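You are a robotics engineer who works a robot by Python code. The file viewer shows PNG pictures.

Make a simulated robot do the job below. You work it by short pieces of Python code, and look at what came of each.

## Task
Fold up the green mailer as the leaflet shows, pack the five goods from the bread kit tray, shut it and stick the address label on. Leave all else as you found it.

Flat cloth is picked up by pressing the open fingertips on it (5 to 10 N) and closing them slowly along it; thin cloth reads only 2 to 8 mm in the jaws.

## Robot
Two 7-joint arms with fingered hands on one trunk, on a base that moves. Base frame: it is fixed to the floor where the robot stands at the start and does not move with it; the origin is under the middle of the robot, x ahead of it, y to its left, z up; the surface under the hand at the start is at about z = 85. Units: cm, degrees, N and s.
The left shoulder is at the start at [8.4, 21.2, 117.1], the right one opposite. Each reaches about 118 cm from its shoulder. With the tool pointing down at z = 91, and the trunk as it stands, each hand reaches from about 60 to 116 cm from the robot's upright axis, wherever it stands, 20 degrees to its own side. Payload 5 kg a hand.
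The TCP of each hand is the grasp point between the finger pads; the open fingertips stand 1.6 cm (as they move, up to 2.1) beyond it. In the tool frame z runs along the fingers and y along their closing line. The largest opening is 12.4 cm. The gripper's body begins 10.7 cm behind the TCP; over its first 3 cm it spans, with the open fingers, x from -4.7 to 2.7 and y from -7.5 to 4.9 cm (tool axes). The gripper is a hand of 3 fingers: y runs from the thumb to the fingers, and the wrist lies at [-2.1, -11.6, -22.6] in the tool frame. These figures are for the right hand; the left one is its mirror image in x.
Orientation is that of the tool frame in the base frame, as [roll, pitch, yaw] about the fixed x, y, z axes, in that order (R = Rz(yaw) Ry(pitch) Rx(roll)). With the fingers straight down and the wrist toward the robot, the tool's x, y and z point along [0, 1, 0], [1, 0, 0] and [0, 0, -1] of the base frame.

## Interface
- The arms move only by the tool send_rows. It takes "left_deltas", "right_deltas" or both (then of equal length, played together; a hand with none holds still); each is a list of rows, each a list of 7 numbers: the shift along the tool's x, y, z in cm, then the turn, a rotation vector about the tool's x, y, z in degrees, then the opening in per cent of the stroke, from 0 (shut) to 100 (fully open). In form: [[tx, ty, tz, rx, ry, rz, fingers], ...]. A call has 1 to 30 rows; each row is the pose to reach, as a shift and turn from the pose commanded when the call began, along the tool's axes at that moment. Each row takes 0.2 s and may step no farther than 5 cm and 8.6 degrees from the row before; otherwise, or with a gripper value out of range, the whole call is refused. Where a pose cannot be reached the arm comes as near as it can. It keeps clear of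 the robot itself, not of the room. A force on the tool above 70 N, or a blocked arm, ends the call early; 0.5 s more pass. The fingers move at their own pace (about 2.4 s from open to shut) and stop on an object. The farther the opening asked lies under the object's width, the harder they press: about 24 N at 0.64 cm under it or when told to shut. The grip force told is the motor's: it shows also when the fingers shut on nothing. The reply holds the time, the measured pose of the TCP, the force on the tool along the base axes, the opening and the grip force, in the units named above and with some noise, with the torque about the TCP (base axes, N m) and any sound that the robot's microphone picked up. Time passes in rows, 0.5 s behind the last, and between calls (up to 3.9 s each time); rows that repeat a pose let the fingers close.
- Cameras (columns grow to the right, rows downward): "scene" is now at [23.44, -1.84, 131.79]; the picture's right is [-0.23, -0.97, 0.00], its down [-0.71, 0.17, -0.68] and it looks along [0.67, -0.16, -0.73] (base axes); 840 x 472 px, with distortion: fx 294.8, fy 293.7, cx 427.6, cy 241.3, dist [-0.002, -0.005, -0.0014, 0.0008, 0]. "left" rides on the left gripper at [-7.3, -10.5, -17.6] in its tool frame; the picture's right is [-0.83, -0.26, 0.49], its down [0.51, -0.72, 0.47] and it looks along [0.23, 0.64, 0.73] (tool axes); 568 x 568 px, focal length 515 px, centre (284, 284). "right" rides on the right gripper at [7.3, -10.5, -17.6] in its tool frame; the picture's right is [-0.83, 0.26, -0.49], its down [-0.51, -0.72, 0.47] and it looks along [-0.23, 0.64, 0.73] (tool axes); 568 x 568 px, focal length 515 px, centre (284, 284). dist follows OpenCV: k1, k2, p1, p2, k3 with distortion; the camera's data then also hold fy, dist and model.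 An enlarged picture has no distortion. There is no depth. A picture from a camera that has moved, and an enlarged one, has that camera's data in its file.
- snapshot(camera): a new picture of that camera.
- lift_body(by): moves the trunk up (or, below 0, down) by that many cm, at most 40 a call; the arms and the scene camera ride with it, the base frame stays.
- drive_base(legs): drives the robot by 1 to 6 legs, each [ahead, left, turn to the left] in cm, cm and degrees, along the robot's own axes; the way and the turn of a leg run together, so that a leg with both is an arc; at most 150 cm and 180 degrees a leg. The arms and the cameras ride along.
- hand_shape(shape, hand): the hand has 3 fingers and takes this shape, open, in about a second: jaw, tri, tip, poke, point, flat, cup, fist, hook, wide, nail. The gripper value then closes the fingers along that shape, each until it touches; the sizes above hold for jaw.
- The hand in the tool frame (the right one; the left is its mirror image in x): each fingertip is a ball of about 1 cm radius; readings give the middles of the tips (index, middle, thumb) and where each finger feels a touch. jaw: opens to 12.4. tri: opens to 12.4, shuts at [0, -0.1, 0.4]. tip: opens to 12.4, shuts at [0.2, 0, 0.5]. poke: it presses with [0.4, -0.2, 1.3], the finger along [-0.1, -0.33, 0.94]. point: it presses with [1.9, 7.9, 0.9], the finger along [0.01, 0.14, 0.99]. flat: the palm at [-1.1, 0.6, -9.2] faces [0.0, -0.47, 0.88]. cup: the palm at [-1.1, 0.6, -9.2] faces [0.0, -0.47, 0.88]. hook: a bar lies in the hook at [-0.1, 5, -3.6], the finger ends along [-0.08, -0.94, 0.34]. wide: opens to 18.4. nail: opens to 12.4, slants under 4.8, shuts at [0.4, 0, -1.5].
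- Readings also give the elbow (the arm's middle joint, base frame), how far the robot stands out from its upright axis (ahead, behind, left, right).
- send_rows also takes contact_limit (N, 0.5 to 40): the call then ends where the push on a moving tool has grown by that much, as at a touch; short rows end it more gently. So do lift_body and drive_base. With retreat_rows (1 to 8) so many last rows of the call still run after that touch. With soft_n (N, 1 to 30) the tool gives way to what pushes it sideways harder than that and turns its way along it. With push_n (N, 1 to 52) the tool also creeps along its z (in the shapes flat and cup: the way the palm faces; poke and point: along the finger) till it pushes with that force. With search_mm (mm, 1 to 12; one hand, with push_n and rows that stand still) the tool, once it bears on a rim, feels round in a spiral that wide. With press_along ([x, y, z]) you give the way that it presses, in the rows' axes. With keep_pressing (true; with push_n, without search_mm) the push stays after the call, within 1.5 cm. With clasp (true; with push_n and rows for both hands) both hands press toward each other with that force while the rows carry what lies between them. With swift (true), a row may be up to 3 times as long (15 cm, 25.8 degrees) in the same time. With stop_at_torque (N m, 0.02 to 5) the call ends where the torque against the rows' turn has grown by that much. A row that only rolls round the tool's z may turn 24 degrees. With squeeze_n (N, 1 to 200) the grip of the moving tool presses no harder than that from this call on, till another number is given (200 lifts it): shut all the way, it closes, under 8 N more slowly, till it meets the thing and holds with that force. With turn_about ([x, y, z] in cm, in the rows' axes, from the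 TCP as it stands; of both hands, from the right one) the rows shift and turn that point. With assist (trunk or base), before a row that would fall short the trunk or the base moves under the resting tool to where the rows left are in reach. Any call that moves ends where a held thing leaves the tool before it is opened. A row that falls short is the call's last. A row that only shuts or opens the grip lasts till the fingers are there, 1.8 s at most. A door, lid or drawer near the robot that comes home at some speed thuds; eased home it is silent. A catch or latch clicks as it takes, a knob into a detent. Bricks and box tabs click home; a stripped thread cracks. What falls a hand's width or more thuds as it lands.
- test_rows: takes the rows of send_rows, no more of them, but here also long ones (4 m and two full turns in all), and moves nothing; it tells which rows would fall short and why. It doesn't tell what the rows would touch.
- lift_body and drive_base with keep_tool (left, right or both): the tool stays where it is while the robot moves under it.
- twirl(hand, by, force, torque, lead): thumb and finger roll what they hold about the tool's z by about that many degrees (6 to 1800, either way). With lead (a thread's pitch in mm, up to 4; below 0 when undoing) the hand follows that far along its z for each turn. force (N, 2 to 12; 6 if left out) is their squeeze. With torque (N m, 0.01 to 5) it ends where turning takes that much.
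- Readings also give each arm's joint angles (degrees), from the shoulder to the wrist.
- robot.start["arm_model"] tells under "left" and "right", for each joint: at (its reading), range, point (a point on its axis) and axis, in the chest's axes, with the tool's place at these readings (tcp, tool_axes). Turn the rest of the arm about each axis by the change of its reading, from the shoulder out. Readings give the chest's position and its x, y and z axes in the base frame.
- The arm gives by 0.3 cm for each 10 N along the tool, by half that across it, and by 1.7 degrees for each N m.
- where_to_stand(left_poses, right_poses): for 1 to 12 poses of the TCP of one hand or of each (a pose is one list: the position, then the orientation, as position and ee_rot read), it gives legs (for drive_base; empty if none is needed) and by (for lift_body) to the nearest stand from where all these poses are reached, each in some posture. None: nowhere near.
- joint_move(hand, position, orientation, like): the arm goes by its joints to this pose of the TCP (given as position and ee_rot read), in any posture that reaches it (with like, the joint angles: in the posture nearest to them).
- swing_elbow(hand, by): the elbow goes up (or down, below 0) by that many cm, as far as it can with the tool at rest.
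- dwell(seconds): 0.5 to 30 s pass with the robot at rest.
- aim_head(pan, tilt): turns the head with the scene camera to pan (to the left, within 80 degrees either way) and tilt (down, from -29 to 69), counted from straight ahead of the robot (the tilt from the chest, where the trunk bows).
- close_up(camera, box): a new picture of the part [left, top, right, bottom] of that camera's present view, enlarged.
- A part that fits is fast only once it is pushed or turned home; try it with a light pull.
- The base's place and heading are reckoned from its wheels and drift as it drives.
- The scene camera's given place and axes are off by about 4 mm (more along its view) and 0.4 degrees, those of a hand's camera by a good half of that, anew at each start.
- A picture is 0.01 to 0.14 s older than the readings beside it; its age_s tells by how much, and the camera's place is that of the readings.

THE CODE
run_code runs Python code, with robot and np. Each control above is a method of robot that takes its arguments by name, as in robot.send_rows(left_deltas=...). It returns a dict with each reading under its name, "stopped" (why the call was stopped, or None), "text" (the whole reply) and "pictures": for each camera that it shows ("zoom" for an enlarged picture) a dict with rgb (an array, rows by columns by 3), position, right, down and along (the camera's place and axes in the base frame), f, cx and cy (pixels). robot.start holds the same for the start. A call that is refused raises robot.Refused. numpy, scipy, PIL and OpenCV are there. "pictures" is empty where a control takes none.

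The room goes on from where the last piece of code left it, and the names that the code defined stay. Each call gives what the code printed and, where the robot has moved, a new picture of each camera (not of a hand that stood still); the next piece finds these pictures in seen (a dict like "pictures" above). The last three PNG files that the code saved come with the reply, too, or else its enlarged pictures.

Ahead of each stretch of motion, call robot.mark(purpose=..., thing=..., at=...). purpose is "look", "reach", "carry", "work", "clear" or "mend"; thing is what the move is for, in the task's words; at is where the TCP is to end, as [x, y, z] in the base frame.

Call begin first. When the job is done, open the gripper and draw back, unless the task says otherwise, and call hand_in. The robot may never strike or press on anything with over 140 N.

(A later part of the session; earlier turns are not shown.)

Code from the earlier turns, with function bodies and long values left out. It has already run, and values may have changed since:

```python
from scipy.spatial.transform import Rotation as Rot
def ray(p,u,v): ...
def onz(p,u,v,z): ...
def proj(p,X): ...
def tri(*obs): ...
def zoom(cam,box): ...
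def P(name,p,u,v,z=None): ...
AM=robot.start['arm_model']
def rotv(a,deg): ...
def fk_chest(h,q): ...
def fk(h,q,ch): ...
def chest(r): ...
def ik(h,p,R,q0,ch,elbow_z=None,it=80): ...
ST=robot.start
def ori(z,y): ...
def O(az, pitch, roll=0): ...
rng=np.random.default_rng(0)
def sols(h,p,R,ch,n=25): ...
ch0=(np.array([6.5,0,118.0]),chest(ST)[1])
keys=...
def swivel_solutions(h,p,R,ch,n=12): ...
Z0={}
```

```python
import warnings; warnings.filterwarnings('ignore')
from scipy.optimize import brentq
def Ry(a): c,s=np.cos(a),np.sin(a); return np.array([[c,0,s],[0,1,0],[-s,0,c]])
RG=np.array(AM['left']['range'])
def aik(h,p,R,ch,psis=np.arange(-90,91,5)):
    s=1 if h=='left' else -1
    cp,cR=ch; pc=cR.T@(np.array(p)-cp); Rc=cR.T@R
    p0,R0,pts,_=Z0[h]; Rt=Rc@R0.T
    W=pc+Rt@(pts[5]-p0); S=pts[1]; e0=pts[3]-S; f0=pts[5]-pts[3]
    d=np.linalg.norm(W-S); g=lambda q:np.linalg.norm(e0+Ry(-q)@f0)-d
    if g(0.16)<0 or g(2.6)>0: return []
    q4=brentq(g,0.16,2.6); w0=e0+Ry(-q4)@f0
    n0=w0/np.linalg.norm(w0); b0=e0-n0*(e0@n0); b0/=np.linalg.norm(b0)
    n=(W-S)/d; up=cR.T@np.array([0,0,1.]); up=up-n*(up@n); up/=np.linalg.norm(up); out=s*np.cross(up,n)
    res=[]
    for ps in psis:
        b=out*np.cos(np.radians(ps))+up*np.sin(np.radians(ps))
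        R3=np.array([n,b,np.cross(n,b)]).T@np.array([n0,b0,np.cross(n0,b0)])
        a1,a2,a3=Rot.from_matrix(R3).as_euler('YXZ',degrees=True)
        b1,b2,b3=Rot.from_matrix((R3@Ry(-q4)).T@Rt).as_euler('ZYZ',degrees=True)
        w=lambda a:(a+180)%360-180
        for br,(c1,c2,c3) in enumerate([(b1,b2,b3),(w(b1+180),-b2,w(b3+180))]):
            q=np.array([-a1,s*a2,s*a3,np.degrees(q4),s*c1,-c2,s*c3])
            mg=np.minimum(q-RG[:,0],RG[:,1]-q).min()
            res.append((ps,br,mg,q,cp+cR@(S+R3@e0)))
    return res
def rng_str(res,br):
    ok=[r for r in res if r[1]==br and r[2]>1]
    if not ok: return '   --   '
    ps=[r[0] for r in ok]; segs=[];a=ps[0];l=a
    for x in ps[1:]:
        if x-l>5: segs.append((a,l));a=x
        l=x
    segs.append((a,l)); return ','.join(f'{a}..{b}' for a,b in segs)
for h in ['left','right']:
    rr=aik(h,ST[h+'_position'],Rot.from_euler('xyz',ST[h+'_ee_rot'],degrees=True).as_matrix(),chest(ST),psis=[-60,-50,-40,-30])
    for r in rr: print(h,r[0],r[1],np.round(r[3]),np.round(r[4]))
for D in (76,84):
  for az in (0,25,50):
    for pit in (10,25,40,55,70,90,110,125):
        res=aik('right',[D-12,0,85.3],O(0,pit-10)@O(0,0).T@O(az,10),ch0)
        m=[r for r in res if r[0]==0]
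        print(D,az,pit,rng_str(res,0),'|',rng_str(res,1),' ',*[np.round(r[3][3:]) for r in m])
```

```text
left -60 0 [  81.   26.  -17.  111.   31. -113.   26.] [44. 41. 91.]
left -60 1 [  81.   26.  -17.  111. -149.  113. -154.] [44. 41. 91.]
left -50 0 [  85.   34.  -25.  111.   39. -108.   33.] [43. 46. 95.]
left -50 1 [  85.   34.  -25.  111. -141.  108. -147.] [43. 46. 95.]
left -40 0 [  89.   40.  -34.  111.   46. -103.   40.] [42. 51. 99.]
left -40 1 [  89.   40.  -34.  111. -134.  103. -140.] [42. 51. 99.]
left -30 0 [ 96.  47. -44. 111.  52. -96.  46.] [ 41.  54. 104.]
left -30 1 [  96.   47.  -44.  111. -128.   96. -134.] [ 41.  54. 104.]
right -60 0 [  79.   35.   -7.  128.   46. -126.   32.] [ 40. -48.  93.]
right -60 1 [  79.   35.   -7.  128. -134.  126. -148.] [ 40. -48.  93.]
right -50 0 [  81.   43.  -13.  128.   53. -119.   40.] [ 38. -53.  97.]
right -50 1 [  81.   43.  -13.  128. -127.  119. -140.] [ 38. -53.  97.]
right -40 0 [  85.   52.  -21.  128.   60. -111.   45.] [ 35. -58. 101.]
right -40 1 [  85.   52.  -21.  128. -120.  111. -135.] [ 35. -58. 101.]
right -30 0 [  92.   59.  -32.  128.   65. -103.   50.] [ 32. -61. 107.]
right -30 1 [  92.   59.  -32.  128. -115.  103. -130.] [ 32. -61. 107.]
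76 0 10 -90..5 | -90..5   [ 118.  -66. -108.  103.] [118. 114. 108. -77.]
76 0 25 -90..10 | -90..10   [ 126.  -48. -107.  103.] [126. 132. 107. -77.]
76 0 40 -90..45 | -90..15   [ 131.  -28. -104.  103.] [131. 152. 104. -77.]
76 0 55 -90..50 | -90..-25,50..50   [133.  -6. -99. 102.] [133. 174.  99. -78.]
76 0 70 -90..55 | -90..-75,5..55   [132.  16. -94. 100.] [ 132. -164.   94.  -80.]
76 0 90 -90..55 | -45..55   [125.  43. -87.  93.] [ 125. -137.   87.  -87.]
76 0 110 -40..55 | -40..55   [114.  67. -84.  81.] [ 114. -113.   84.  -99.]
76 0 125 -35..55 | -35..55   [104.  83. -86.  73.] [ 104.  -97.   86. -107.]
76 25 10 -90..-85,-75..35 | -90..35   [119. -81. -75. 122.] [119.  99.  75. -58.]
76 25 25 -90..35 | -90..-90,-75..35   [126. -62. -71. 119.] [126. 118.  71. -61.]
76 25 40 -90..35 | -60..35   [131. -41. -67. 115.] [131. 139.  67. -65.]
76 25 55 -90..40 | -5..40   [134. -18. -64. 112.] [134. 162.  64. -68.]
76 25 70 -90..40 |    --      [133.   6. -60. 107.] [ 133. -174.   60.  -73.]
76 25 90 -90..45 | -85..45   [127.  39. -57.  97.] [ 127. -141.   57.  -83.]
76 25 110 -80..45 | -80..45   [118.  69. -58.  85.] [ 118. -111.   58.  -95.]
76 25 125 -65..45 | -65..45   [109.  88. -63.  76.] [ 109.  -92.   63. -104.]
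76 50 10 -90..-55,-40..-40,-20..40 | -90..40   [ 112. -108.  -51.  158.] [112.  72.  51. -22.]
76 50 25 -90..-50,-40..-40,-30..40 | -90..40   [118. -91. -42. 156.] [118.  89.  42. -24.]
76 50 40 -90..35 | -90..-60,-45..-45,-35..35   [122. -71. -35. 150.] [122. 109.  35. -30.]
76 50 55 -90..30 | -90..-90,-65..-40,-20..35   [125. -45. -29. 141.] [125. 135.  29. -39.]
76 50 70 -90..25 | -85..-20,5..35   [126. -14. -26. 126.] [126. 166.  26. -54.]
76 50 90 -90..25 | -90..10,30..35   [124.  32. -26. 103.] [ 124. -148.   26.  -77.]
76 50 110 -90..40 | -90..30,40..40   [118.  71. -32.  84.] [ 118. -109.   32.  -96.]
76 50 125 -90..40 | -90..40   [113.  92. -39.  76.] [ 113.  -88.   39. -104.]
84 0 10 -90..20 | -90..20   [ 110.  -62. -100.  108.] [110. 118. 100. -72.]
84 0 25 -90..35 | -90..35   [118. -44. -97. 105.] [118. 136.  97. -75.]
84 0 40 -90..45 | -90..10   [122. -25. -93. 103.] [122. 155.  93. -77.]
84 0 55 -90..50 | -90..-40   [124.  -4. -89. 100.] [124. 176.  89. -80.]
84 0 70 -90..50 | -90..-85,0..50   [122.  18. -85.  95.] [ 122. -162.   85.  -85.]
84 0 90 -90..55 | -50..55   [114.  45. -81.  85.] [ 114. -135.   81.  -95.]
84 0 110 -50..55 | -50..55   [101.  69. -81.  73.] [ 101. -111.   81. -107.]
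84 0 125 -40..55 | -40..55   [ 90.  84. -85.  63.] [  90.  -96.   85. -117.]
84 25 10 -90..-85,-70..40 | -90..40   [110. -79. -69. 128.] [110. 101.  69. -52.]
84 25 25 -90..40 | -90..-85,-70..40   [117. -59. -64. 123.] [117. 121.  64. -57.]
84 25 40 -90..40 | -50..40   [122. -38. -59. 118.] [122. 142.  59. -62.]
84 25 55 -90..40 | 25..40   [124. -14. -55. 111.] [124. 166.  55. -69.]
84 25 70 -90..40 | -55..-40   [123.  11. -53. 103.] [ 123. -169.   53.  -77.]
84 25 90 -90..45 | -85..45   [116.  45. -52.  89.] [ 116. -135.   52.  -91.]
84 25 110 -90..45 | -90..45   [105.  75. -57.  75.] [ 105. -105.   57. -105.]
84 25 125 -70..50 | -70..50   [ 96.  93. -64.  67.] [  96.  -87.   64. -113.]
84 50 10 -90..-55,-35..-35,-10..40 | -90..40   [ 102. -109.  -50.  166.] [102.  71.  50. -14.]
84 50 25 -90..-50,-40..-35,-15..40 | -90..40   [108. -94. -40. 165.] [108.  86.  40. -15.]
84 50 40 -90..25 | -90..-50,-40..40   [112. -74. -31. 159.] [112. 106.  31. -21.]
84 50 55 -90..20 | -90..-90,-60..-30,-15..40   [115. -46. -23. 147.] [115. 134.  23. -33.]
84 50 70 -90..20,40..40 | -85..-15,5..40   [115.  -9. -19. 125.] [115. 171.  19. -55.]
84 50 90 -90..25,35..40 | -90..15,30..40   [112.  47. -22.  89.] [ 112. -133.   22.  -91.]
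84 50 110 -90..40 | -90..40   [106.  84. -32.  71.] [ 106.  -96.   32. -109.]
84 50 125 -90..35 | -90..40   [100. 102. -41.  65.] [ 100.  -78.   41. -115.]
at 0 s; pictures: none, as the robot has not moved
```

```python
LAST={}
def show(r,full=False):
    global LAST
    LAST=r
    if r.get('stopped'): print('STOPPED:',r['stopped'])
    if full: print(r['text']); return r
    for l in r['text'].split('\n'):
        if not any(l.startswith(k) for k in ['trunk travel','stands out','chest axes','head pan','left_shape','right_shape']): print(l)
    return r
robot.mark(purpose='reach',thing='green mailer',at=[53,1,103.7])
r=show(robot.drive_base(legs=[[-22.0,-32.8,10.0]]),True)
```

```text
clock: 3.9
left_position: [53.29, 1.09, 103.72]
left_ee_rot: [180.0, -0.1, 99.4]
left_wrist_force: [0.1, -0.3, -0.3]
left_torque: [0.01, 0.02, -0.03]
left_width: 12.38
left_gripper_force: 0.1
left_shape: jaw
left_fingertips: [[-0.84, 7.12, 0.39], [1.61, 7.07, 0.5], [0.03, -7.2, 0.19]]
left_joint angles: [86.3, 36.5, -28.0, 111.4, 41.9, -106.2, 36.2]
left_elbow: [14.92, 20.95, 96.65]
right_position: [48.19, -51.38, 109.22]
right_ee_rot: [-180.0, 0.1, 99.4]
right_wrist_force: [0.1, 0.7, -0.1]
right_torque: [0.03, -0.01, -0.02]
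right_width: 12.36
right_gripper_force: 0.1
right_shape: jaw
right_fingertips: [[0.97, 7.06, 0.38], [-1.52, 7.2, 0.5], [0.0, -7.22, 0.22]]
right_joint angles: [91.3, 59.2, -31.2, 128.4, -115.8, 103.2, -130.5]
right_elbow: [23.2, -89.04, 106.54]
trunk travel left (down, up): [-36.4, 19.9]
robot x, y, heading: [-18.8, -33.86, 9.4]
stands out: [86.6, 28.1, 57.7, 70.9]
chest position: [-12.35, -32.69, 118.14]
chest axes: [[0.8385, 0.139, -0.5269], [-0.1633, 0.9866, 0.0004], [0.5199, 0.0857, 0.8499]]
head pan, tilt: [-13.2, 46.8]
at 4 s; pictures: scene, right, left
```

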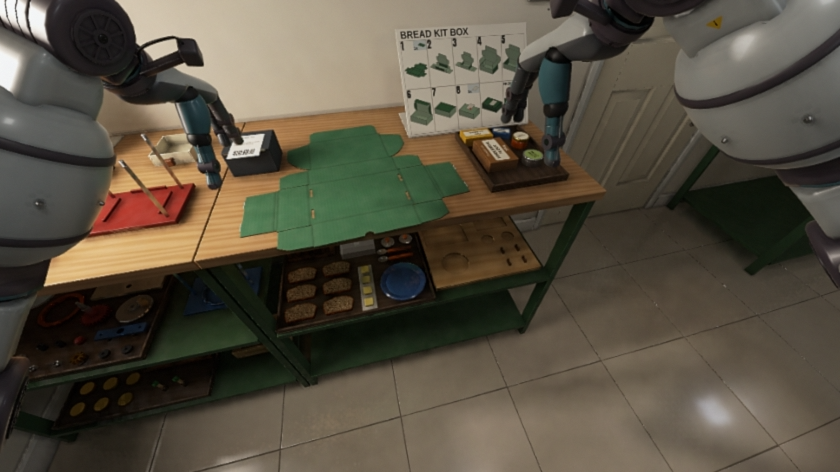

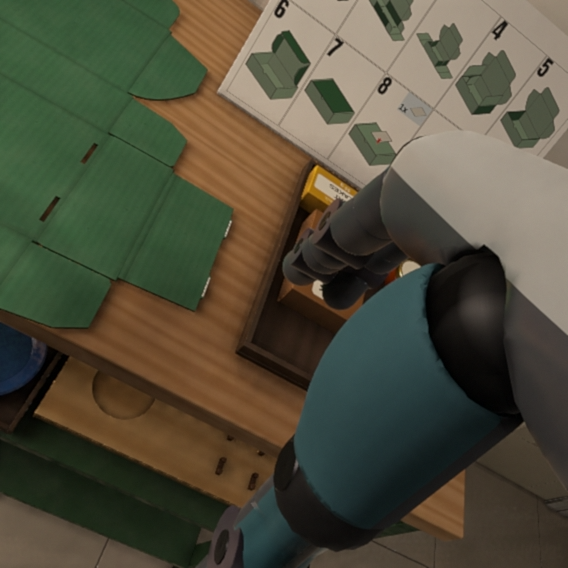

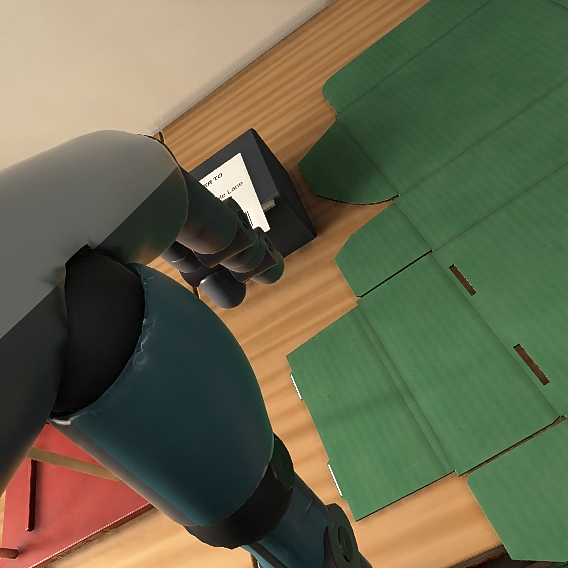

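```python
P1=seen.copy()
z1=zoom('scene',[392,15,532,94])
z2=zoom('scene',[392,65,532,144])
z3=zoom('right',[340,0,568,200])
```

```text
at 4 s; pictures: 020_zoom.png, 021_zoom.png, 022_zoom.png
```

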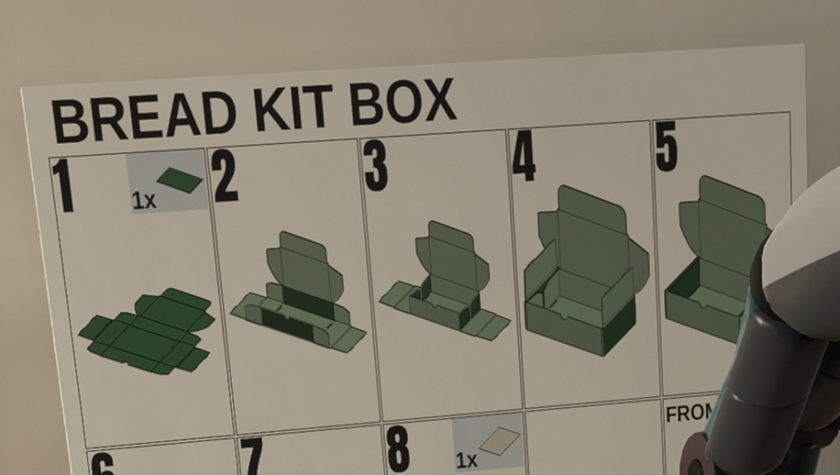

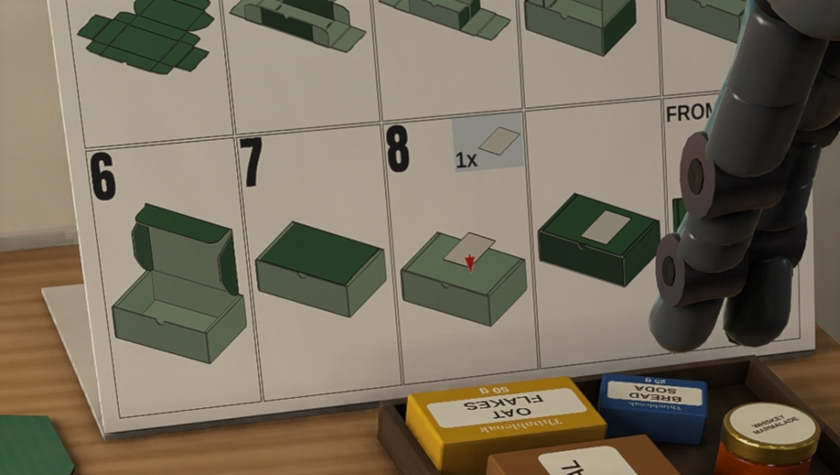

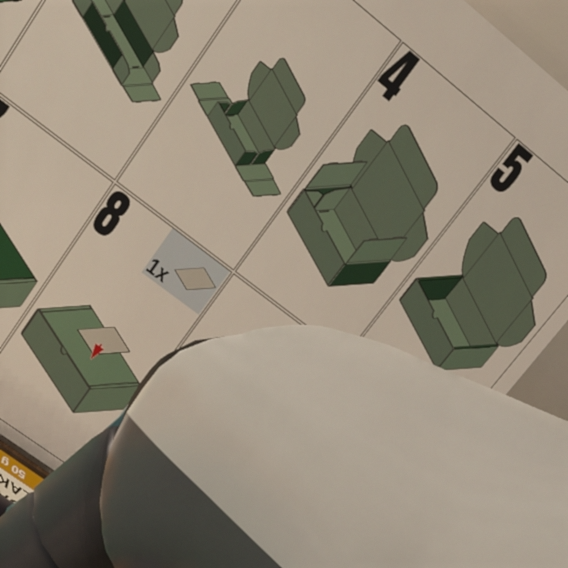

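```python
a1=zoom('left',[280,180,568,568])
a2=zoom('right',[0,60,280,340])
a3=zoom('scene',[235,115,480,260])
```

```text
at 4 s; pictures: 023_zoom.png, 024_zoom.png, 025_zoom.png
```

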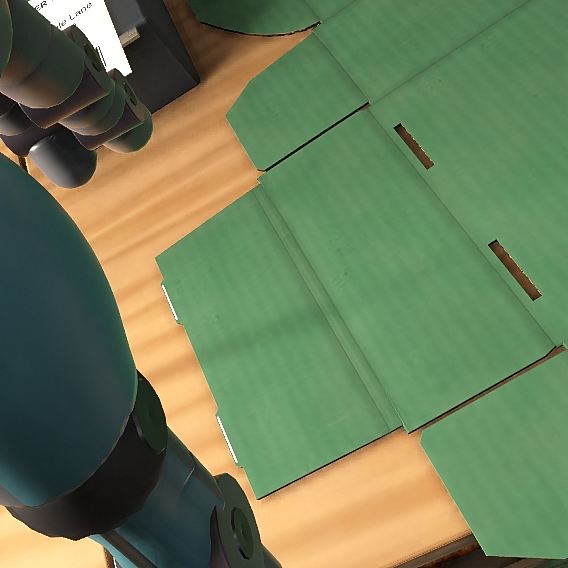

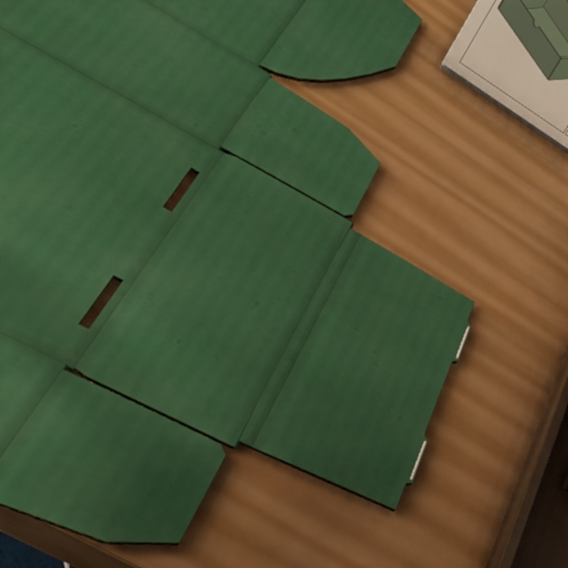

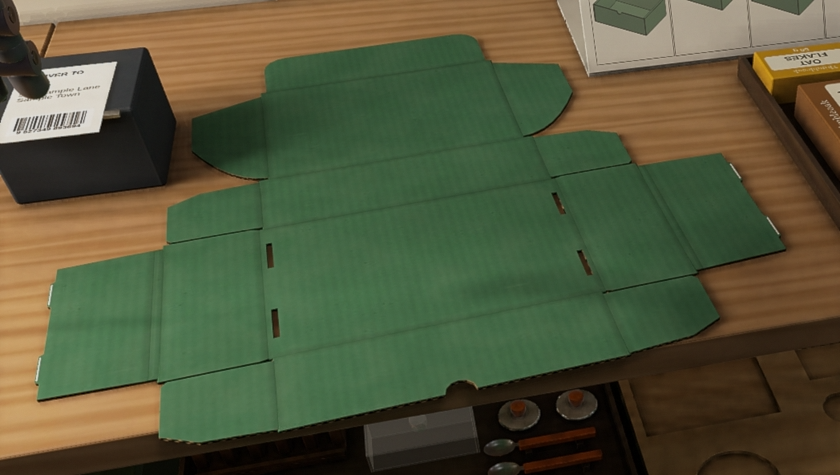

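```python
def T_(n,*o):
    X,e=tri(*o); print(n,X,np.round(e,2)); return X
T_('Linner far',(a1,155,258),(a3,57,269))
T_('Linner near',(a1,258,498),(a3,37,401))
T_('BL',(a1,369,103),(a3,262,228))
T_('FL',(a1,556,345),(a3,270,360))
T_('Rinner far',(a2,474,301),(a3,722,153))
T_('Rinner near',(a2,394,508),(a3,786,248))
T_('BR',(a2,220,148),(a3,553,177))
T_('dustR',(a2,422,20),(a3,573,90))
for Zt in (85.3,85.8):
  print(Zt)
  pts={}
  for n,p,u,v in [('Lif',a1,155,258),('Lin',a1,258,498),('BL',a1,369,103),('FL',a1,556,345),('Rif',a2,474,301),('Rin',a2,394,508),('BR',a2,220,148),('FR',a2,72,370),('sLif',a3,57,269),('sLin',a3,37,401),('sRif',a3,722,153),('sRin',a3,786,248)]:
    pts[n]=onz(p,u,v,Zt); 
  for pre in ('','s'):
    Lm=(pts[pre+'Lif']+pts[pre+'Lin'])/2; Rm=(pts[pre+'Rif']+pts[pre+'Rin'])/2
    d=Lm-Rm; print(pre,'centre',(Lm+Rm)/2,'span',np.linalg.norm(d),'yaw',np.degrees(np.arctan2(-d[0],d[1])),np.linalg.norm(pts[pre+'Lif']-pts[pre+'Lin']),np.linalg.norm(pts[pre+'Rif']-pts[pre+'Rin']))
  print(np.linalg.norm(pts['BL']-pts['BR']),np.linalg.norm(pts['BL']-pts['FL']))
```

```text
Linner far [65.56  9.28 85.95] [0.22 0.22]
Linner near [51.74  6.   85.48] [0.23 0.23]
BL [69.69 -5.23 86.12] [0.16 0.16]
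FL [54.66 -8.72 85.59] [0.14 0.14]
Rinner far [ 78.31 -43.28  85.83] [0.14 0.14]
Rinner near [ 64.24 -46.67  85.92] [0.17 0.17]
BR [ 75.37 -28.44  85.87] [0.19 0.19]
dustR [ 95.68 -29.55  84.26] [1.18 1.18]
85.3
 centre [ 65.3  -18.74  85.3 ] span 54.22033128833614 yaw 13.520833236354836 14.612654498793129 14.584814993802343
s centre [ 65.68 -18.39  85.3 ] span 54.855479026177825 yaw 13.857424379347332 14.948842779758003 14.551328384299708
23.68785740365219 15.985139961539744
85.8
 centre [ 64.99 -18.85  85.8 ] span 53.96668064437473 yaw 13.344752430231887 14.409192308612218 14.408243383707903
s centre [ 65.02 -18.54  85.8 ] span 54.26550829025422 yaw 13.85742437934733 14.788067959584225 14.394828831876604
23.833209456026047 15.762567698081947
at 4 s; pictures: none, as the robot has not moved
```

```python
from scipy.spatial.transform import Slerp
from scipy.ndimage import gaussian_filter1d
ZT=85.5
class Fr:
    def __init__(s,x,y,yaw,z=None):
        s.o=np.array([x,y,ZT if z is None else z],float); s.yaw=yaw; s.R=rotv([0,0,1],yaw)
    def p(s,*a): return s.o+s.R@np.array(a[0] if len(a)==1 else a,float)
    def r(s,R): return s.R@R
    def inv(s,X): return s.R.T@(np.array(X,float)-s.o)
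    def __repr__(s): return f'Fr({s.o[0]:.2f},{s.o[1]:.2f},{s.yaw:.2f},{s.o[2]:.2f})'
B0=Fr(65.0,-18.7,13.5)
def meas(h,r=None):
    r=r or LAST
    return np.array(r[h+'_position'],float),Rot.from_euler('xyz',r[h+'_ee_rot'],degrees=True).as_matrix()
def eul(R): return list(Rot.from_matrix(R).as_euler('xyz',degrees=True))
CMD={}; GRIP={'left':100.,'right':100.}
def sync(*hs):
    for h in hs or ('left','right'): CMD[h]=meas(h)
sync()
def ang(A,B): return np.degrees(np.linalg.norm(Rot.from_matrix(A.T@B).as_rotvec()))
def traj(h,wps,v=3.5,w=7.0,sm=0.5,start=None,n=None,ease=True):
    """wps: (p,R,g) list -> poses, one a row; corners rounded by sm rows"""
    p0,R0=(start[0],start[1]) if start else CMD[h]; g0=start[2] if start else GRIP[h]
    W=[(np.array(p0,float),R0,g0)]
    for wp in wps:
        p,R,g=wp[:3]
        W.append((np.array(p,float) if p is not None else W[-1][0],R if R is not None else W[-1][1],g if g is not None else W[-1][2])+tuple(wp[3:]))
    t=[0]
    for a,b in zip(W[:-1],W[1:]):
        vv=b[3] if len(b)>3 else v
        t.append(t[-1]+max(np.linalg.norm(b[0]-a[0])/vv,ang(a[1],b[1])/w,abs(b[2]-a[2])/8.5,1e-3))
    T=t[-1]; K=20; pad=int(K*sm*2.5)+1 if ease else 0
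    tt=np.clip(np.arange(-pad,int(np.ceil(T*K))+pad+1)/K,0,T)
    Pp=np.array([np.interp(tt,t,[x[0][i] for x in W]) for i in range(3)]).T
    G=np.interp(tt,t,[x[2] for x in W])
    Q=Slerp(t,Rot.from_matrix([x[1] for x in W]))(tt).as_quat()
    for i in range(1,len(Q)):
        if Q[i]@Q[i-1]<0: Q[i]*=-1
    if sm>0:
        Pp=gaussian_filter1d(Pp,K*sm,axis=0,mode='nearest');Q=gaussian_filter1d(Q,K*sm,axis=0,mode='nearest');G=gaussian_filter1d(G,K*sm,mode='nearest')
    N=n or max(1,int(np.ceil((len(tt)-1)/K-(0.8*sm if ease else 0))))
    idx=np.round(np.linspace(0,len(tt)-1,N+1)[1:]).astype(int)
    out=[(Pp[i],Rot.from_quat(Q[i]).as_matrix(),float(G[i])) for i in idx]
    out[-1]=W[-1][:3]
    return out
def rows_of(h,poses):
    p0,R0=CMD[h]
    return [[float(x) for x in np.r_[R0.T@(p-p0),np.degrees(Rot.from_matrix(R0.T@R).as_rotvec()),np.clip(g,0,100)]] for p,R,g in poses]
def pad(L,Rr):
    if L and Rr:
        n=max(len(L),len(Rr)); L=L+[L[-1]]*(n-len(L)); Rr=Rr+[Rr[-1]]*(n-len(Rr))
    return L,Rr
def test(left=None,right=None):
    left,right=pad(left,right); kw={}
    def thin(x): return x if len(x)<=30 else [x[i] for i in np.round(np.linspace(0,len(x)-1,30)).astype(int)]
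    if left: kw['left_deltas']=rows_of('left',thin(left))
    if right: kw['right_deltas']=rows_of('right',thin(right))
    r=robot.test_rows(**kw); print('TEST',len(left or right),'rows:',r['text']); return r['text'].startswith('every row')
def go(left=None,right=None,quiet=False,**opt):
    left,right=pad(left,right); n=len(left or right); k=int(np.ceil(n/30)); cuts=np.round(np.linspace(0,n,k+1)).astype(int)
    global LAST
    for a,b in zip(cuts[:-1],cuts[1:]):
        kw={}
        if left: kw['left_deltas']=rows_of('left',left[a:b])
        if right: kw['right_deltas']=rows_of('right',right[a:b])
        r=robot.send_rows(**kw,**opt); LAST=r
        for h,x in (('left',left),('right',right)):
            if x:
                if r['stopped'] or 'push_n' in opt or 'soft_n' in opt: CMD[h]=meas(h,r)
                else: CMD[h]=x[b-1][:2]
                GRIP[h]=x[b-1][2]
        if r['stopped']: break
    if not quiet or r['stopped']: brief(r,[h for h,x in (('left',left),('right',right)) if x])
    return r
BX=B0
KNOWN=('clock','left_','right_','trunk travel','robot x','stands out','chest ','head pan')
def brief(r,hs=('left','right')):
    if r.get('stopped'): print('STOPPED:',r['stopped'])
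    for l in r['text'].split('\n'):
        if not l.startswith(KNOWN): print('  *',l)
    for h in ('left','right'):
        p,R=meas(h,r)
        print(f" {h}: box",BX.inv(p),'F',BX.R.T@np.array(r[h+'_wrist_force']),'T',BX.R.T@np.array(r[h+'_torque']),'w',r[h+'_width'],'gf',r[h+'_gripper_force'],'err',np.round(np.linalg.norm(p-CMD[h][0]),2),np.round(ang(R,CMD[h][1]),1))
        if h in hs:
            print('    q',r[h+'_joint angles'],'elbow',r[h+'_elbow'])
            for k in r:
                if k.startswith(h+'_') and k[len(h)+1:] not in ('position','ee_rot','wrist_force','torque','width','gripper_force','shape','joint angles','elbow'): print('   ',k,r[k])
def best(h,p,R,psi=0,br=0):
    res=[x for x in aik(h,p,R,chest(LAST),psis=[psi]) if x[1]==br]
    return res[0] if res else None
for n,p,u,v in [('edge',a3,20,457),('edge',a3,150,437),('edge',a3,720,338),('edge',a3,839,321),('edgeL',a1,400,563),('edgeL',a1,470,533),('edgeR',a2,3,507),('edgeR',a2,130,566)]:
    print(n,onz(p,u,v,ZT),B0.inv(onz(p,u,v,ZT)))
for psi in (-20,0,20):
    print(best('left',B0.p(11.5,5,2),B0.r(O(-70,90)),psi))
    print(best('right',B0.p(-32,-12,20),B0.r(O(25,35)),psi))
```

```text
edge [46.67  5.47 85.5 ] [-12.18  27.79   0.  ]
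edge [47.85 -2.28 85.5 ] [-12.84  19.97   0.  ]
edge [ 54.8  -40.22  85.5 ] [-14.94 -18.55   0.  ]
edge [ 56.04 -49.08  85.5 ] [-15.81 -27.45   0.  ]
edgeL [48.12  0.17 85.5 ] [-12.01  22.29   0.  ]
edgeL [48.65 -2.9  85.5 ] [-12.21  19.18   0.  ]
edgeR [ 53.56 -34.97  85.5 ] [-14.93 -13.15   0.  ]
edgeR [ 54.63 -39.96  85.5 ] [-15.04 -18.25   0.  ]
(-20, 0, np.float64(44.97334196015237), array([108.03,  21.97, -68.5 ,  52.98,  94.01, -66.2 , -42.3 ]), array([ 27.48,  10.37, 107.52]))
None
(0, 0, np.float64(46.560503613212944), array([117.13,  23.56, -90.13,  52.98, 112.93, -57.23, -44.73]), array([ 27.83,  11.46, 113.41]))
None
(20, 0, np.float64(29.486710000991764), array([ 126.23,   21.93, -111.76,   52.98,  134.51,  -49.55,  -51.11]), array([ 28.44,  10.49, 119.3 ]))
None
at 4 s; pictures: none, as the robot has not moved
```

```python
B1=Fr(*B0.p(-10,0,0)[:2],9.9)
print(B1)
def feas(h,p,R,psis=(-40,-20,0,20)):
    res=aik(h,p,R,chest(LAST)); 
    return rng_str(res,0)+' '+' '.join(str(np.round(x[3][3:]).astype(int)) for x in res if x[1]==0 and x[0] in psis)
for p,az,pit in [((-11.5,-2,0.2),25,15),((-19,-5.5,2),25,15),((-19,-5.5,2),25,25),((-20,-12,12),25,25),((-18,-18,20),25,30),((-16,-20,22),30,35),((-16,-20,22),10,35)]:
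    print(p,az,pit,feas('right',B1.p(p),B1.r(O(az,pit))))
print(B1.inv(meas('right')[0]),B1.inv(meas('left')[0]))
# joint-linear excursion of the wrist flip
q0=np.array(LAST['right_joint angles'])
for p,az,pit in [((-18,-18,20),25,30),((-16,-20,22),40,30),((-16,-20,22),50,35)]:
  for psi in (-30,0):
    b_=best('right',B1.p(p),B1.r(O(az,pit)),psi)
    if b_ is None: continue
    print(p,az,pit,psi,np.round(b_[3]))
    print(np.array([B1.inv(fk('right',q0+(b_[3]-q0)*s,chest(LAST))[0]) for s in np.linspace(0,1,7)]).round().tolist())
```

```text
Fr(55.28,-21.03,9.90,85.50)
(-11.5, -2, 0.2) 25 15 -90..-80,-70..35 [123 -91 -34 115] [123 -83 -52 117] [123 -77 -70 120] [123 -69 -87 126]
(-19, -5.5, 2) 25 15 -90..30 [132 -95 -32 116] [132 -88 -51 115] [132 -82 -69 117] [132 -76 -88 121]
(-19, -5.5, 2) 25 25 -90..30 [137 -65 -29  89] [137 -69 -47 102] [137 -68 -65 110] [137 -65 -82 118]
(-20, -12, 12) 25 25    --    [148 -26 -23  60] [148 -51 -36  91] [148 -59 -52 108] [148 -61 -69 119]
(-18, -18, 20) 25 30    --    
(-16, -20, 22) 30 35    --    [146  44 -36  20] [146  19 -26  53] [146 -19 -26  99] [146 -44 -36 131]
(-16, -20, 22) 10 35    --    
[-12.2  -28.68  23.72] [ 1.85 22.14 18.22]
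(-16, -20, 22) 40 30 -30 [ 24.  57.   9. 140.  68. -18.   1.]
[[-12.0, -29.0, 24.0], [-21.0, -14.0, 23.0], [-28.0, -8.0, 33.0], [-27.0, -11.0, 44.0], [-19.0, -18.0, 45.0], [-13.0, -22.0, 35.0], [-16.0, -20.0, 22.0]]
(-16, -20, 22) 40 30 0 [ 11.  84.  10. 140. -62. -13. 139.]
[[-12.0, -29.0, 24.0], [-12.0, -22.0, 22.0], [-12.0, -19.0, 23.0], [-11.0, -20.0, 24.0], [-12.0, -22.0, 23.0], [-14.0, -21.0, 21.0], [-16.0, -20.0, 22.0]]
(-16, -20, 22) 50 35 -30 [ 30.  60.   8. 135. 101. -26. -26.]
[[-12.0, -29.0, 24.0], [-22.0, -14.0, 25.0], [-30.0, -9.0, 38.0], [-25.0, -15.0, 50.0], [-14.0, -23.0, 48.0], [-8.0, -25.0, 34.0], [-16.0, -20.0, 22.0]]
(-16, -20, 22) 50 35 0 [  21.   86.    4.  135. -150.   -7. -128.]
[[-12.0, -29.0, 24.0], [-9.0, -29.0, 22.0], [-7.0, -30.0, 21.0], [-6.0, -29.0, 21.0], [-7.0, -28.0, 22.0], [-11.0, -24.0, 22.0], [-16.0, -20.0, 22.0]]
at 4 s; pictures: none, as the robot has not moved
```

```python
def hand_pts(h,p,R):
    s=1 if h=='right' else -1
    loc=np.array([[0.9*s,7.1,0.4,1.2],[-1.6*s,7.2,.5,1.2],[0,-7.2,.2,1.3],[0,0,-12,5],[7.3*s,-10.5,-17.6,3],[-2.1*s,-11.6,-22.6,7]])
    return p+loc[:,:3]@R.T,loc[:,3]
def table_clear(X,r):
    b=np.array([B1.inv(x) for x in X]); du=np.maximum(-3.8-b[:,0],0); dz=np.maximum(b[:,2],0)
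    return (np.hypot(du,dz)-r).min()
def jpath(h,q1,q0=None,n=11):
    q0=np.array(LAST[h+'_joint angles']) if q0 is None else q0
    F=[fk(h,q0+(q1-q0)*s,chest(LAST)) for s in np.linspace(0,1,n)]
    Pp=np.array([f[0] for f in F]); d=Pp[-1]-Pp[0]
    dev=max(np.linalg.norm(x-Pp[0]-d*np.clip((x-Pp[0])@d/(d@d),0,1)) for x in Pp)
    return Pp,dev,Pp[:,2].min()-min(Pp[0,2],Pp[-1,2]),min(table_clear(*hand_pts(h,f[0],f[1])) for f in F),np.array([f[2][3] for f in F])
for p,az,pit in [((-21,-6,2),25,15),((-21,-8,3),35,15),((-21,-10,5),40,20),((-20,-12,10),45,20)]:
  for psi in (-30,-15,0,15):
    b_=best('right',B1.p(p),B1.r(O(az,pit)),psi)
    if b_ is None: continue
    Pp,dev,sink,cl,E=jpath('right',b_[3])
    print(p,az,pit,psi,np.round(b_[3]),'dev %.1f sink %.1f clear %.1f'%(dev,sink,cl),np.round(b_[4]))
print()
for psi in (-20,0,10):
    b_=best('left',B0.p(10.5,6,9),B0.r(O(-66,90)),psi)
    Pp,dev,sink,cl,E=jpath('left',b_[3]); print(psi,np.round(b_[3]),dev,sink,cl,np.round(b_[4]))
print(np.array([B0.inv(x) for x in Pp]).round())
```

```text
(-21, -6, 2) 25 15 -30 [ 31.  51. -49. 134. -94. -41. 116.] dev 13.8 sink 0.0 clear 9.1 [  1. -88.  85.]
(-21, -6, 2) 25 15 -15 [ 51.  57. -72. 134. -89. -55. 116.] dev 15.2 sink 0.0 clear 9.5 [  9. -89.  90.]
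(-21, -6, 2) 25 15 0 [  76.   58. -100.  134.  -84.  -70.  117.] dev 17.7 sink 0.0 clear 10.2 [ 18. -88.  96.]
(-21, -6, 2) 25 15 15 [  98.   53. -125.  134.  -80.  -84.  119.] dev 21.1 sink 0.0 clear 10.9 [ 26. -85. 102.]
(-21, -8, 3) 35 15 -30 [  21.   49.  -30.  133. -114.  -24.  144.] dev 13.0 sink 0.0 clear 6.2 [ -5. -88.  84.]
(-21, -8, 3) 35 15 -15 [  35.   59.  -49.  133. -102.  -37.  135.] dev 12.9 sink 0.0 clear 7.3 [  3. -92.  91.]
(-21, -8, 3) 35 15 0 [ 61.  65. -79. 133. -95. -51. 132.] dev 14.2 sink 0.0 clear 8.3 [ 11. -93.  97.]
(-21, -8, 3) 35 15 15 [  92.   64. -114.  133.  -89.  -66.  132.] dev 16.8 sink 0.0 clear 9.0 [ 19. -91. 104.]
(-21, -10, 5) 40 20 -30 [  16.   49.  -18.  136. -128.  -11.  165.] dev 12.7 sink -0.6 clear 5.8 [ -7. -89.  85.]
(-21, -10, 5) 40 20 -15 [  26.   61.  -33.  136. -103.  -24.  144.] dev 11.6 sink -0.1 clear 7.5 [  0. -93.  92.]
(-21, -10, 5) 40 20 0 [ 50.  70. -62. 136. -95. -38. 139.] dev 12.3 sink 0.0 clear 8.6 [  8. -95.  99.]
(-21, -10, 5) 40 20 15 [  91.   71. -108.  136.  -90.  -52.  139.] dev 14.7 sink 0.0 clear 9.5 [ 15. -94. 107.]
(-20, -12, 10) 45 20 -30 [  18.   50.  -10.  137.  179.   -7. -133.] dev 34.0 sink 0.0 clear 9.7 [ -6. -90.  86.]
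(-20, -12, 10) 45 20 -15 [  24.   63.  -22.  137. -115.  -16.  165.] dev 11.3 sink -1.1 clear 8.8 [ -0. -95.  94.]
(-20, -12, 10) 45 20 0 [  45.   74.  -48.  137. -101.  -30.  154.] dev 11.1 sink -0.7 clear 9.8 [  6. -97. 102.]
(-20, -12, 10) 45 20 15 [  99.   77. -107.  137.  -94.  -44.  151.] dev 13.3 sink -0.4 clear 10.5 [ 13. -97. 111.]

-20 [111.  25. -68.  60.  92. -68. -33.] 3.9288307062450407 -0.018901753747158523 6.949958960270965 [ 27.  13. 110.]
0 [122.  27. -90.  60. 110. -58. -35.] 8.477249285624486 -1.067680369313635 5.456029950340283 [ 26.  14. 117.]
10 [ 127.   27. -101.   60.  120.  -54.  -38.] 11.339312616846165 -1.9290762622144229 4.3773804458120535 [ 26.  14. 121.]
[[-7. 22. 18.]
 [-6. 17. 16.]
 [-5. 13. 14.]
 [-5.  9. 12.]
 [-4.  6. 11.]
 [-4.  4.  9.]
 [-2.  3.  8.]
 [-0.  3.  7.]
 [ 3.  3.  7.]
 [ 6.  4.  8.]
 [11.  6.  9.]]
at 4 s; pictures: none, as the robot has not moved
```

```python
BX=B1
def jm(h,p,R,psi):
    global LAST
    b_=best(h,p,R,psi)
    r=robot.joint_move(hand=h,position=[float(x) for x in p],orientation=[float(x) for x in eul(R)],like=[float(x) for x in b_[3]])
    LAST=r; sync(h); brief(r,[h]); return r
p=B1.p(-21,-6,2)
robot.mark(purpose='reach',thing="mailer's front wall",at=list(p))
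r=jm('right',p,B1.r(O(25,15)),-10)
if not r['stopped']:
    p=B0.p(10.5,6,9)
    robot.mark(purpose='reach',thing="mailer's back wall",at=list(B0.p(11.2,5,1.8)))
    r=jm('left',p,B0.r(O(-66,90)),-8)
print(r['chest position'])
```

```text
Traceback (most recent call last):
  File "code19", line 10, in <module>
    r=jm('right',p,B1.r(O(25,15)),-10)
  File "code19", line 6, in jm
    r=robot.joint_move(hand=h,position=[float(x) for x in p],orientation=[float(x) for x in eul(R)],like=[float(x) for x in b_[3]])
Refused: it found no way there; nothing moved
at 4 s; pictures: scene
```

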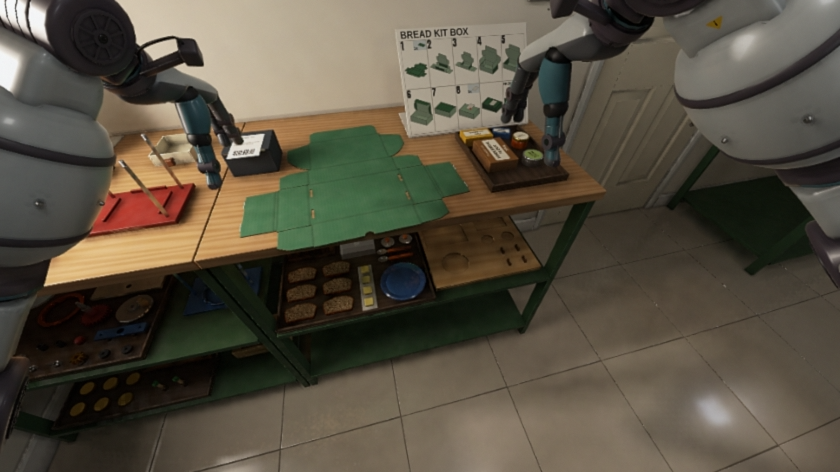

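```python
for p,az,pit in [((-21,-6,2),25,15),((-21,-10,5),40,20),((-11.5,-2,0.2),25,15),((0,-4,10),80,90)]:
    print(p,az,pit)
    test(right=[(B1.p(p),B1.r(O(az,pit)),100)])
    print(robot.where_to_stand(right_poses=[[float(x) for x in list(B1.p(p))+eul(B1.r(O(az,pit)))]])['text'])
```

```text
(-21, -6, 2) 25 15
TEST 1 rows: right hand would fall short: row 1 (row 1: joint 4 at its end (1 is at the shoulder); short by 24.3 cm and 58.0 degrees; another posture of the arm reaches the last pose; with assist the robot looks for a place from which the rows are in reach)
right fingertips at the last pose, as now bent (base frame): [[36.9, -28.4, 94.2], [38.4, -30.4, 94.3], [34.2, -31.4, 80.5]]
legs: []
by: 0.0
(-21, -10, 5) 40 20
TEST 1 rows: right hand would fall short: row 1 (row 1: joint 4 at its end (1 is at the shoulder); short by 19.1 cm and 55.0 degrees; another posture of the arm reaches the last pose; with assist the robot looks for a place from which the rows are in reach)
right fingertips at the last pose, as now bent (base frame): [[37.4, -31.7, 97.0], [39.4, -33.2, 97.1], [34.8, -36.1, 83.6]]
legs: []
by: 0.0
(-11.5, -2, 0.2) 25 15
TEST 1 rows: right hand would fall short: row 1 (row 1: joint 4 at its end (1 is at the shoulder); short by 22.5 cm and 50.0 degrees; another posture of the arm reaches the last pose; with assist the robot looks for a place from which the rows are in reach)
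right fingertips at the last pose, as now bent (base frame): [[45.5, -22.9, 92.4], [47.1, -24.9, 92.5], [42.9, -25.8, 78.7]]
legs: []
by: 0.0
(0, -4, 10) 80 90
TEST 1 rows: right hand would fall short: row 1 (row 1: joint 7 at its end (1 is at the shoulder); short by 11.2 cm and 29.0 degrees; another posture of the arm reaches the last pose; with assist the robot looks for a place from which the rows are in reach)
right fingertips at the last pose, as now bent (base frame): [[55.0, -17.8, 95.1], [57.5, -17.7, 95.0], [55.9, -32.1, 95.3]]
legs: []
by: 0.0
at 4 s; pictures: scene
```

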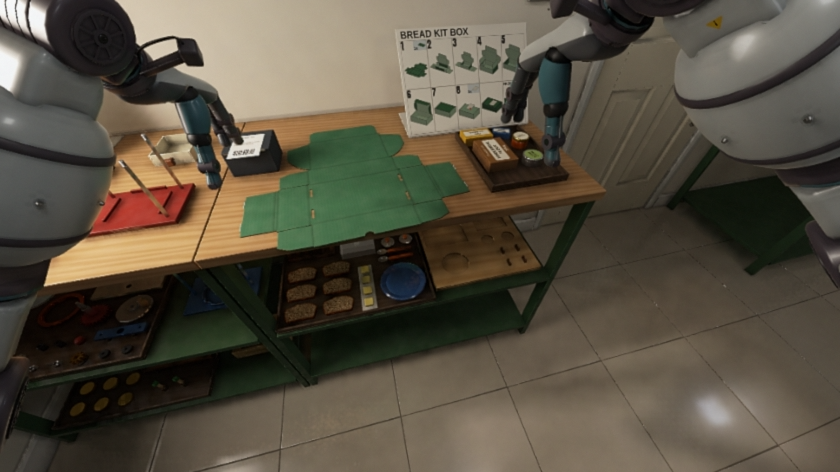

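```python
c=[]
for p in [(-18,-16,14),(-16,-16,16),(-14,-14,16),(-16,-20,18),(-12,-18,18)]:
  for az in (30,40,50):
    for pit in (20,30,40):
      for psi in (-30,-15,0,15):
        b_=best('right',B1.p(p),B1.r(O(az,pit)),psi)
        if b_ is None or b_[2]<6 or b_[3][4]+b_[3][6]<-50: continue
        Pp,dev,sink,cl,E=jpath('right',b_[3])
        c.append((dev,p,az,pit,psi,np.round(b_[3]),round(sink,1),round(cl,1)))
c.sort(key=lambda t:t[0])
for x in c[:25]: print(x)
```

```text
(np.float64(7.2951621638598745), (-12, -18, 18), 40, 30, 0, array([ 63.,  81., -47., 135., -64., -16., 137.]), np.float64(-0.1), np.float64(13.7))
(np.float64(7.331560541596225), (-16, -16, 16), 50, 40, 0, array([ 64.,  83., -45., 136., -66.,  -1., 143.]), np.float64(-0.5), np.float64(14.4))
(np.float64(7.633483799005663), (-18, -16, 14), 50, 40, 0, array([ 45.,  82., -29., 138., -79.,  -2., 152.]), np.float64(-0.8), np.float64(12.9))
(np.float64(7.86775441158064), (-14, -14, 16), 40, 20, -15, array([ 37.,  66., -25., 136., -80., -16., 138.]), np.float64(-0.2), np.float64(11.9))
(np.float64(8.036417227464305), (-12, -18, 18), 40, 20, -15, array([ 34.,  67., -17., 133., -94., -12., 156.]), np.float64(-1.0), np.float64(11.7))
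(np.float64(8.215855031207376), (-12, -18, 18), 40, 20, 0, array([ 57.,  78., -46., 133., -88., -26., 156.]), np.float64(-0.9), np.float64(11.9))
(np.float64(8.651171212844774), (-14, -14, 16), 40, 20, 0, array([ 65.,  76., -58., 136., -81., -30., 144.]), np.float64(-0.2), np.float64(11.9))
(np.float64(8.78788699754135), (-14, -14, 16), 50, 40, 0, array([ 85.,  80., -66., 135., -32.,  -4., 109.]), np.float64(0.0), np.float64(14.8))
(np.float64(8.918364167790797), (-16, -20, 18), 40, 20, 0, array([ 22.,  79., -12., 137., -96., -25., 162.]), np.float64(-1.5), np.float64(13.3))
(np.float64(8.925159209465487), (-16, -16, 16), 40, 20, -15, array([ 26.,  66., -14., 137., -90., -14., 148.]), np.float64(-0.8), np.float64(12.5))
(np.float64(9.150891982283648), (-16, -16, 16), 40, 20, 0, array([ 46.,  78., -40., 137., -87., -28., 149.]), np.float64(-0.7), np.float64(12.6))
(np.float64(10.093191299437882), (-12, -18, 18), 30, 20, 0, array([ 61.,  78., -53., 138., -66., -36., 129.]), np.float64(0.0), np.float64(13.8))
(np.float64(10.120960234159421), (-14, -14, 16), 50, 40, 15, array([ 151.,   76., -138.,  135.,  -76.,  -16.,  158.]), np.float64(-0.9), np.float64(13.0))
(np.float64(10.249890464098966), (-12, -18, 18), 30, 20, -15, array([ 35.,  67., -21., 138., -58., -23., 116.]), np.float64(0.0), np.float64(13.8))
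(np.float64(10.784763582973241), (-14, -14, 16), 40, 20, -30, array([ 29.,  53., -11., 136., -39.,  -3.,  92.]), np.float64(0.0), np.float64(13.7))
(np.float64(10.954848784361715), (-14, -14, 16), 40, 20, 15, array([ 122.,   76., -121.,  136.,  -80.,  -44.,  148.]), np.float64(-0.3), np.float64(11.9))
(np.float64(10.994963008266101), (-12, -18, 18), 40, 30, 15, array([ 151.,   80., -141.,  135.,  -72.,  -30.,  151.]), np.float64(-0.8), np.float64(13.3))
(np.float64(11.278742126826174), (-12, -18, 18), 40, 20, 15, array([ 131.,   80., -126.,  133.,  -85.,  -41.,  157.]), np.float64(-0.9), np.float64(12.0))
(np.float64(11.763624377142188), (-16, -16, 16), 40, 20, 15, array([ 122.,   81., -121.,  137.,  -84.,  -43.,  151.]), np.float64(-0.7), np.float64(12.7))
(np.float64(13.875539258024245), (-12, -18, 18), 40, 40, 0, array([ 80.,  83., -59., 136., -12., -12.,  92.]), np.float64(0.0), np.float64(15.7))
(np.float64(13.877147849195534), (-12, -18, 18), 30, 20, 15, array([ 129.,   78., -126.,  138.,  -68.,  -49.,  138.]), np.float64(0.0), np.float64(13.5))
(np.float64(13.907096906974802), (-12, -18, 18), 40, 30, -15, array([ 36.,  69., -14., 135., -10.,  -7.,  78.]), np.float64(0.0), np.float64(14.6))
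(np.float64(15.56735919219678), (-12, -18, 18), 30, 20, -30, array([ 28.,  54.,  -8., 138., -29., -13.,  81.]), np.float64(0.0), np.float64(13.8))
(np.float64(23.64449563034916), (-12, -18, 18), 40, 40, -15, array([ 44.,  71., -16., 136.,  41., -16.,  33.]), np.float64(0.0), np.float64(15.7))
(np.float64(26.86390679670177), (-14, -14, 16), 50, 40, -15, array([ 49.,  70., -24., 135.,  73., -13.,  -1.]), np.float64(0.0), np.float64(15.4))
at 4 s; pictures: none, as the robot has not moved
```

```python
done=False
for p,az,pit,psi in [((-14,-14,16),40,20,0),((-14,-14,16),40,20,-15),((-12,-18,18),40,20,0),((-12,-18,18),30,20,0),((-12,-18,18),40,30,0),((-14,-14,16),40,20,15)]:
    try:
        robot.mark(purpose='reach',thing="mailer's front wall",at=list(B1.p(p)))
        r=jm('right',B1.p(p),B1.r(O(az,pit)),psi); done=True; print('went',p,az,pit,psi); break
    except robot.Refused as e: print(p,az,pit,psi,e)
```

```text
(-14, -14, 16) 40 20 0 it found no way there; nothing moved
(-14, -14, 16) 40 20 -15 it found no way there; nothing moved
(-12, -18, 18) 40 20 0 it found no way there; nothing moved
(-12, -18, 18) 30 20 0 it found no way there; nothing moved
 left: box [ 1.86 22.17 18.23] F [-0.21 -0.06 -0.5 ] T [0.   0.   0.04] w 12.38 gf 0.1 err 0.04 0.1
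 right: box [-12.01 -17.91  18.07] F [-0.67  0.22  0.3 ] T [ 0.03 -0.02 -0.03] w 12.37 gf 0.0 err 0.0 0.0
    q [60.1, 80.7, -43.3, 135.4, -62.0, -15.6, 135.6] elbow [7.54, -98.31, 109.4]
    right_fingertips [[0.97, 7.06, 0.38], [-1.52, 7.2, 0.5], [0.0, -7.22, 0.22]]
went (-12, -18, 18) 40 30 0
at 11 s; pictures: scene, right
```

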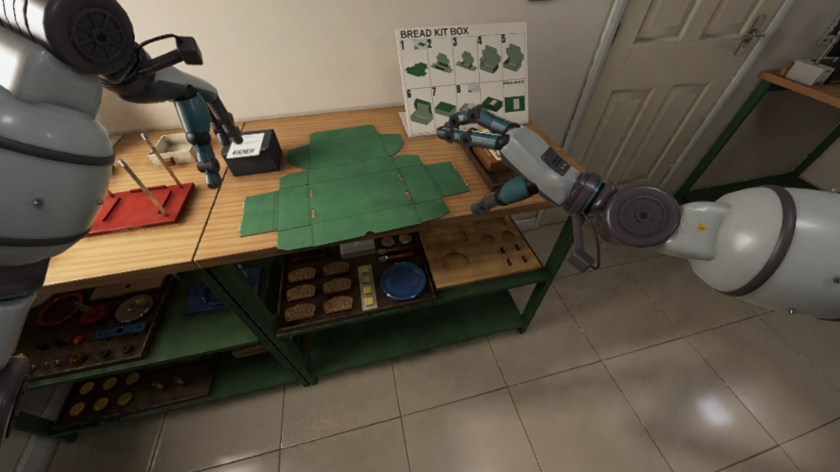

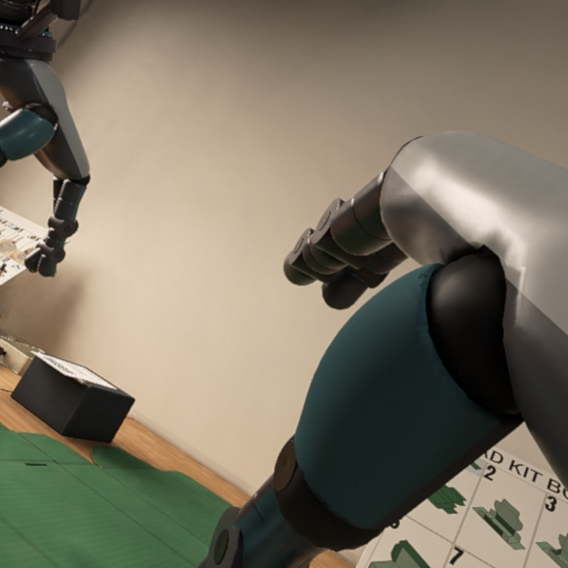

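```python
P2=dict(seen)
z1=zoom('scene',[440,60,580,139])
z2=zoom('scene',[425,90,665,280])
z3=zoom('right',[0,0,290,290])
```

```text
at 11 s; pictures: 043_zoom.png, 044_zoom.png, 045_zoom.png
```

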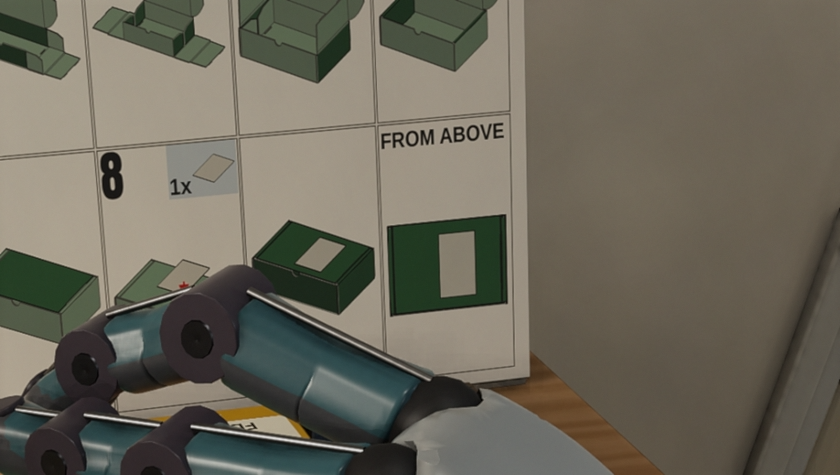

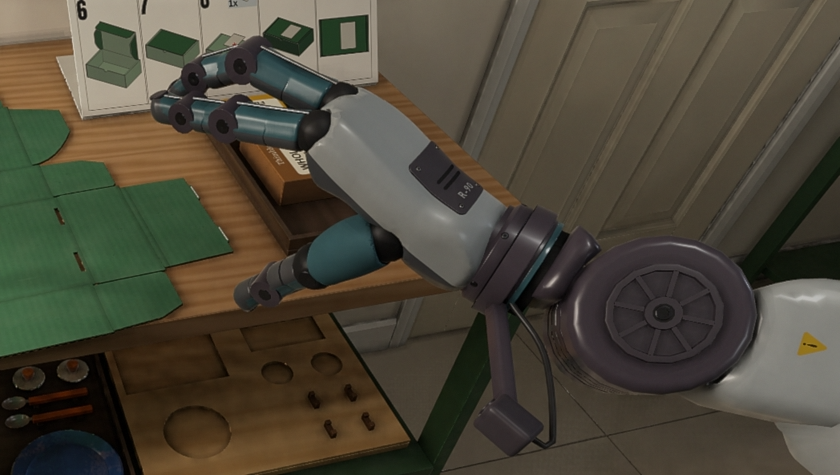

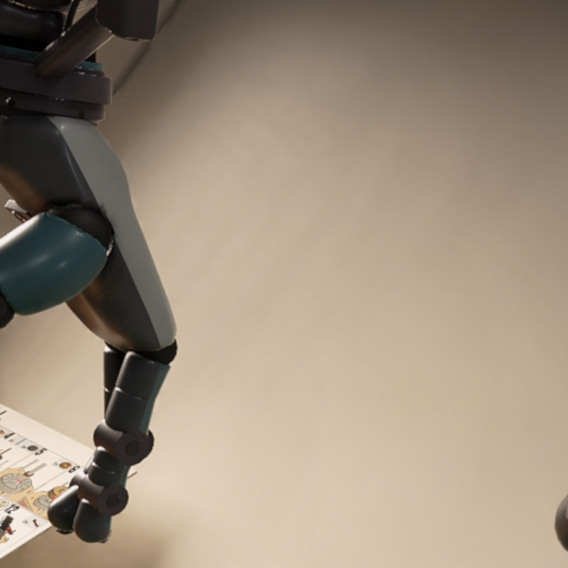

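```python
Zleaf=z1
p=B0.p(10.5,6,9)
robot.mark(purpose='reach',thing="mailer's back wall",at=list(B0.p(11.2,5,1.8)))
r=jm('left',p,B0.r(O(-66,90)),-8)
print(r['chest position'])
```

```text
left: box [20.24  7.36  9.06] F [ 0.23 -0.45  0.5 ] T [ 0.03 -0.01  0.  ] w 12.36 gf 0.0 err 0.0 0.0
    q [115.6, 26.5, -76.6, 59.8, 99.1, -64.3, -33.3] elbow [26.33, 13.69, 112.67]
    left_fingertips [[-0.84, 7.12, 0.39], [1.64, 7.19, 0.56], [0.03, -7.2, 0.19]]
 right: box [-12.   -17.91  18.02] F [0.53 0.11 0.4 ] T [ 0.01 -0.    0.03] w 12.37 gf 0.1 err 0.05 0.2
[-12.42, -32.7, 118.01]
at 14 s; pictures: scene, left
```

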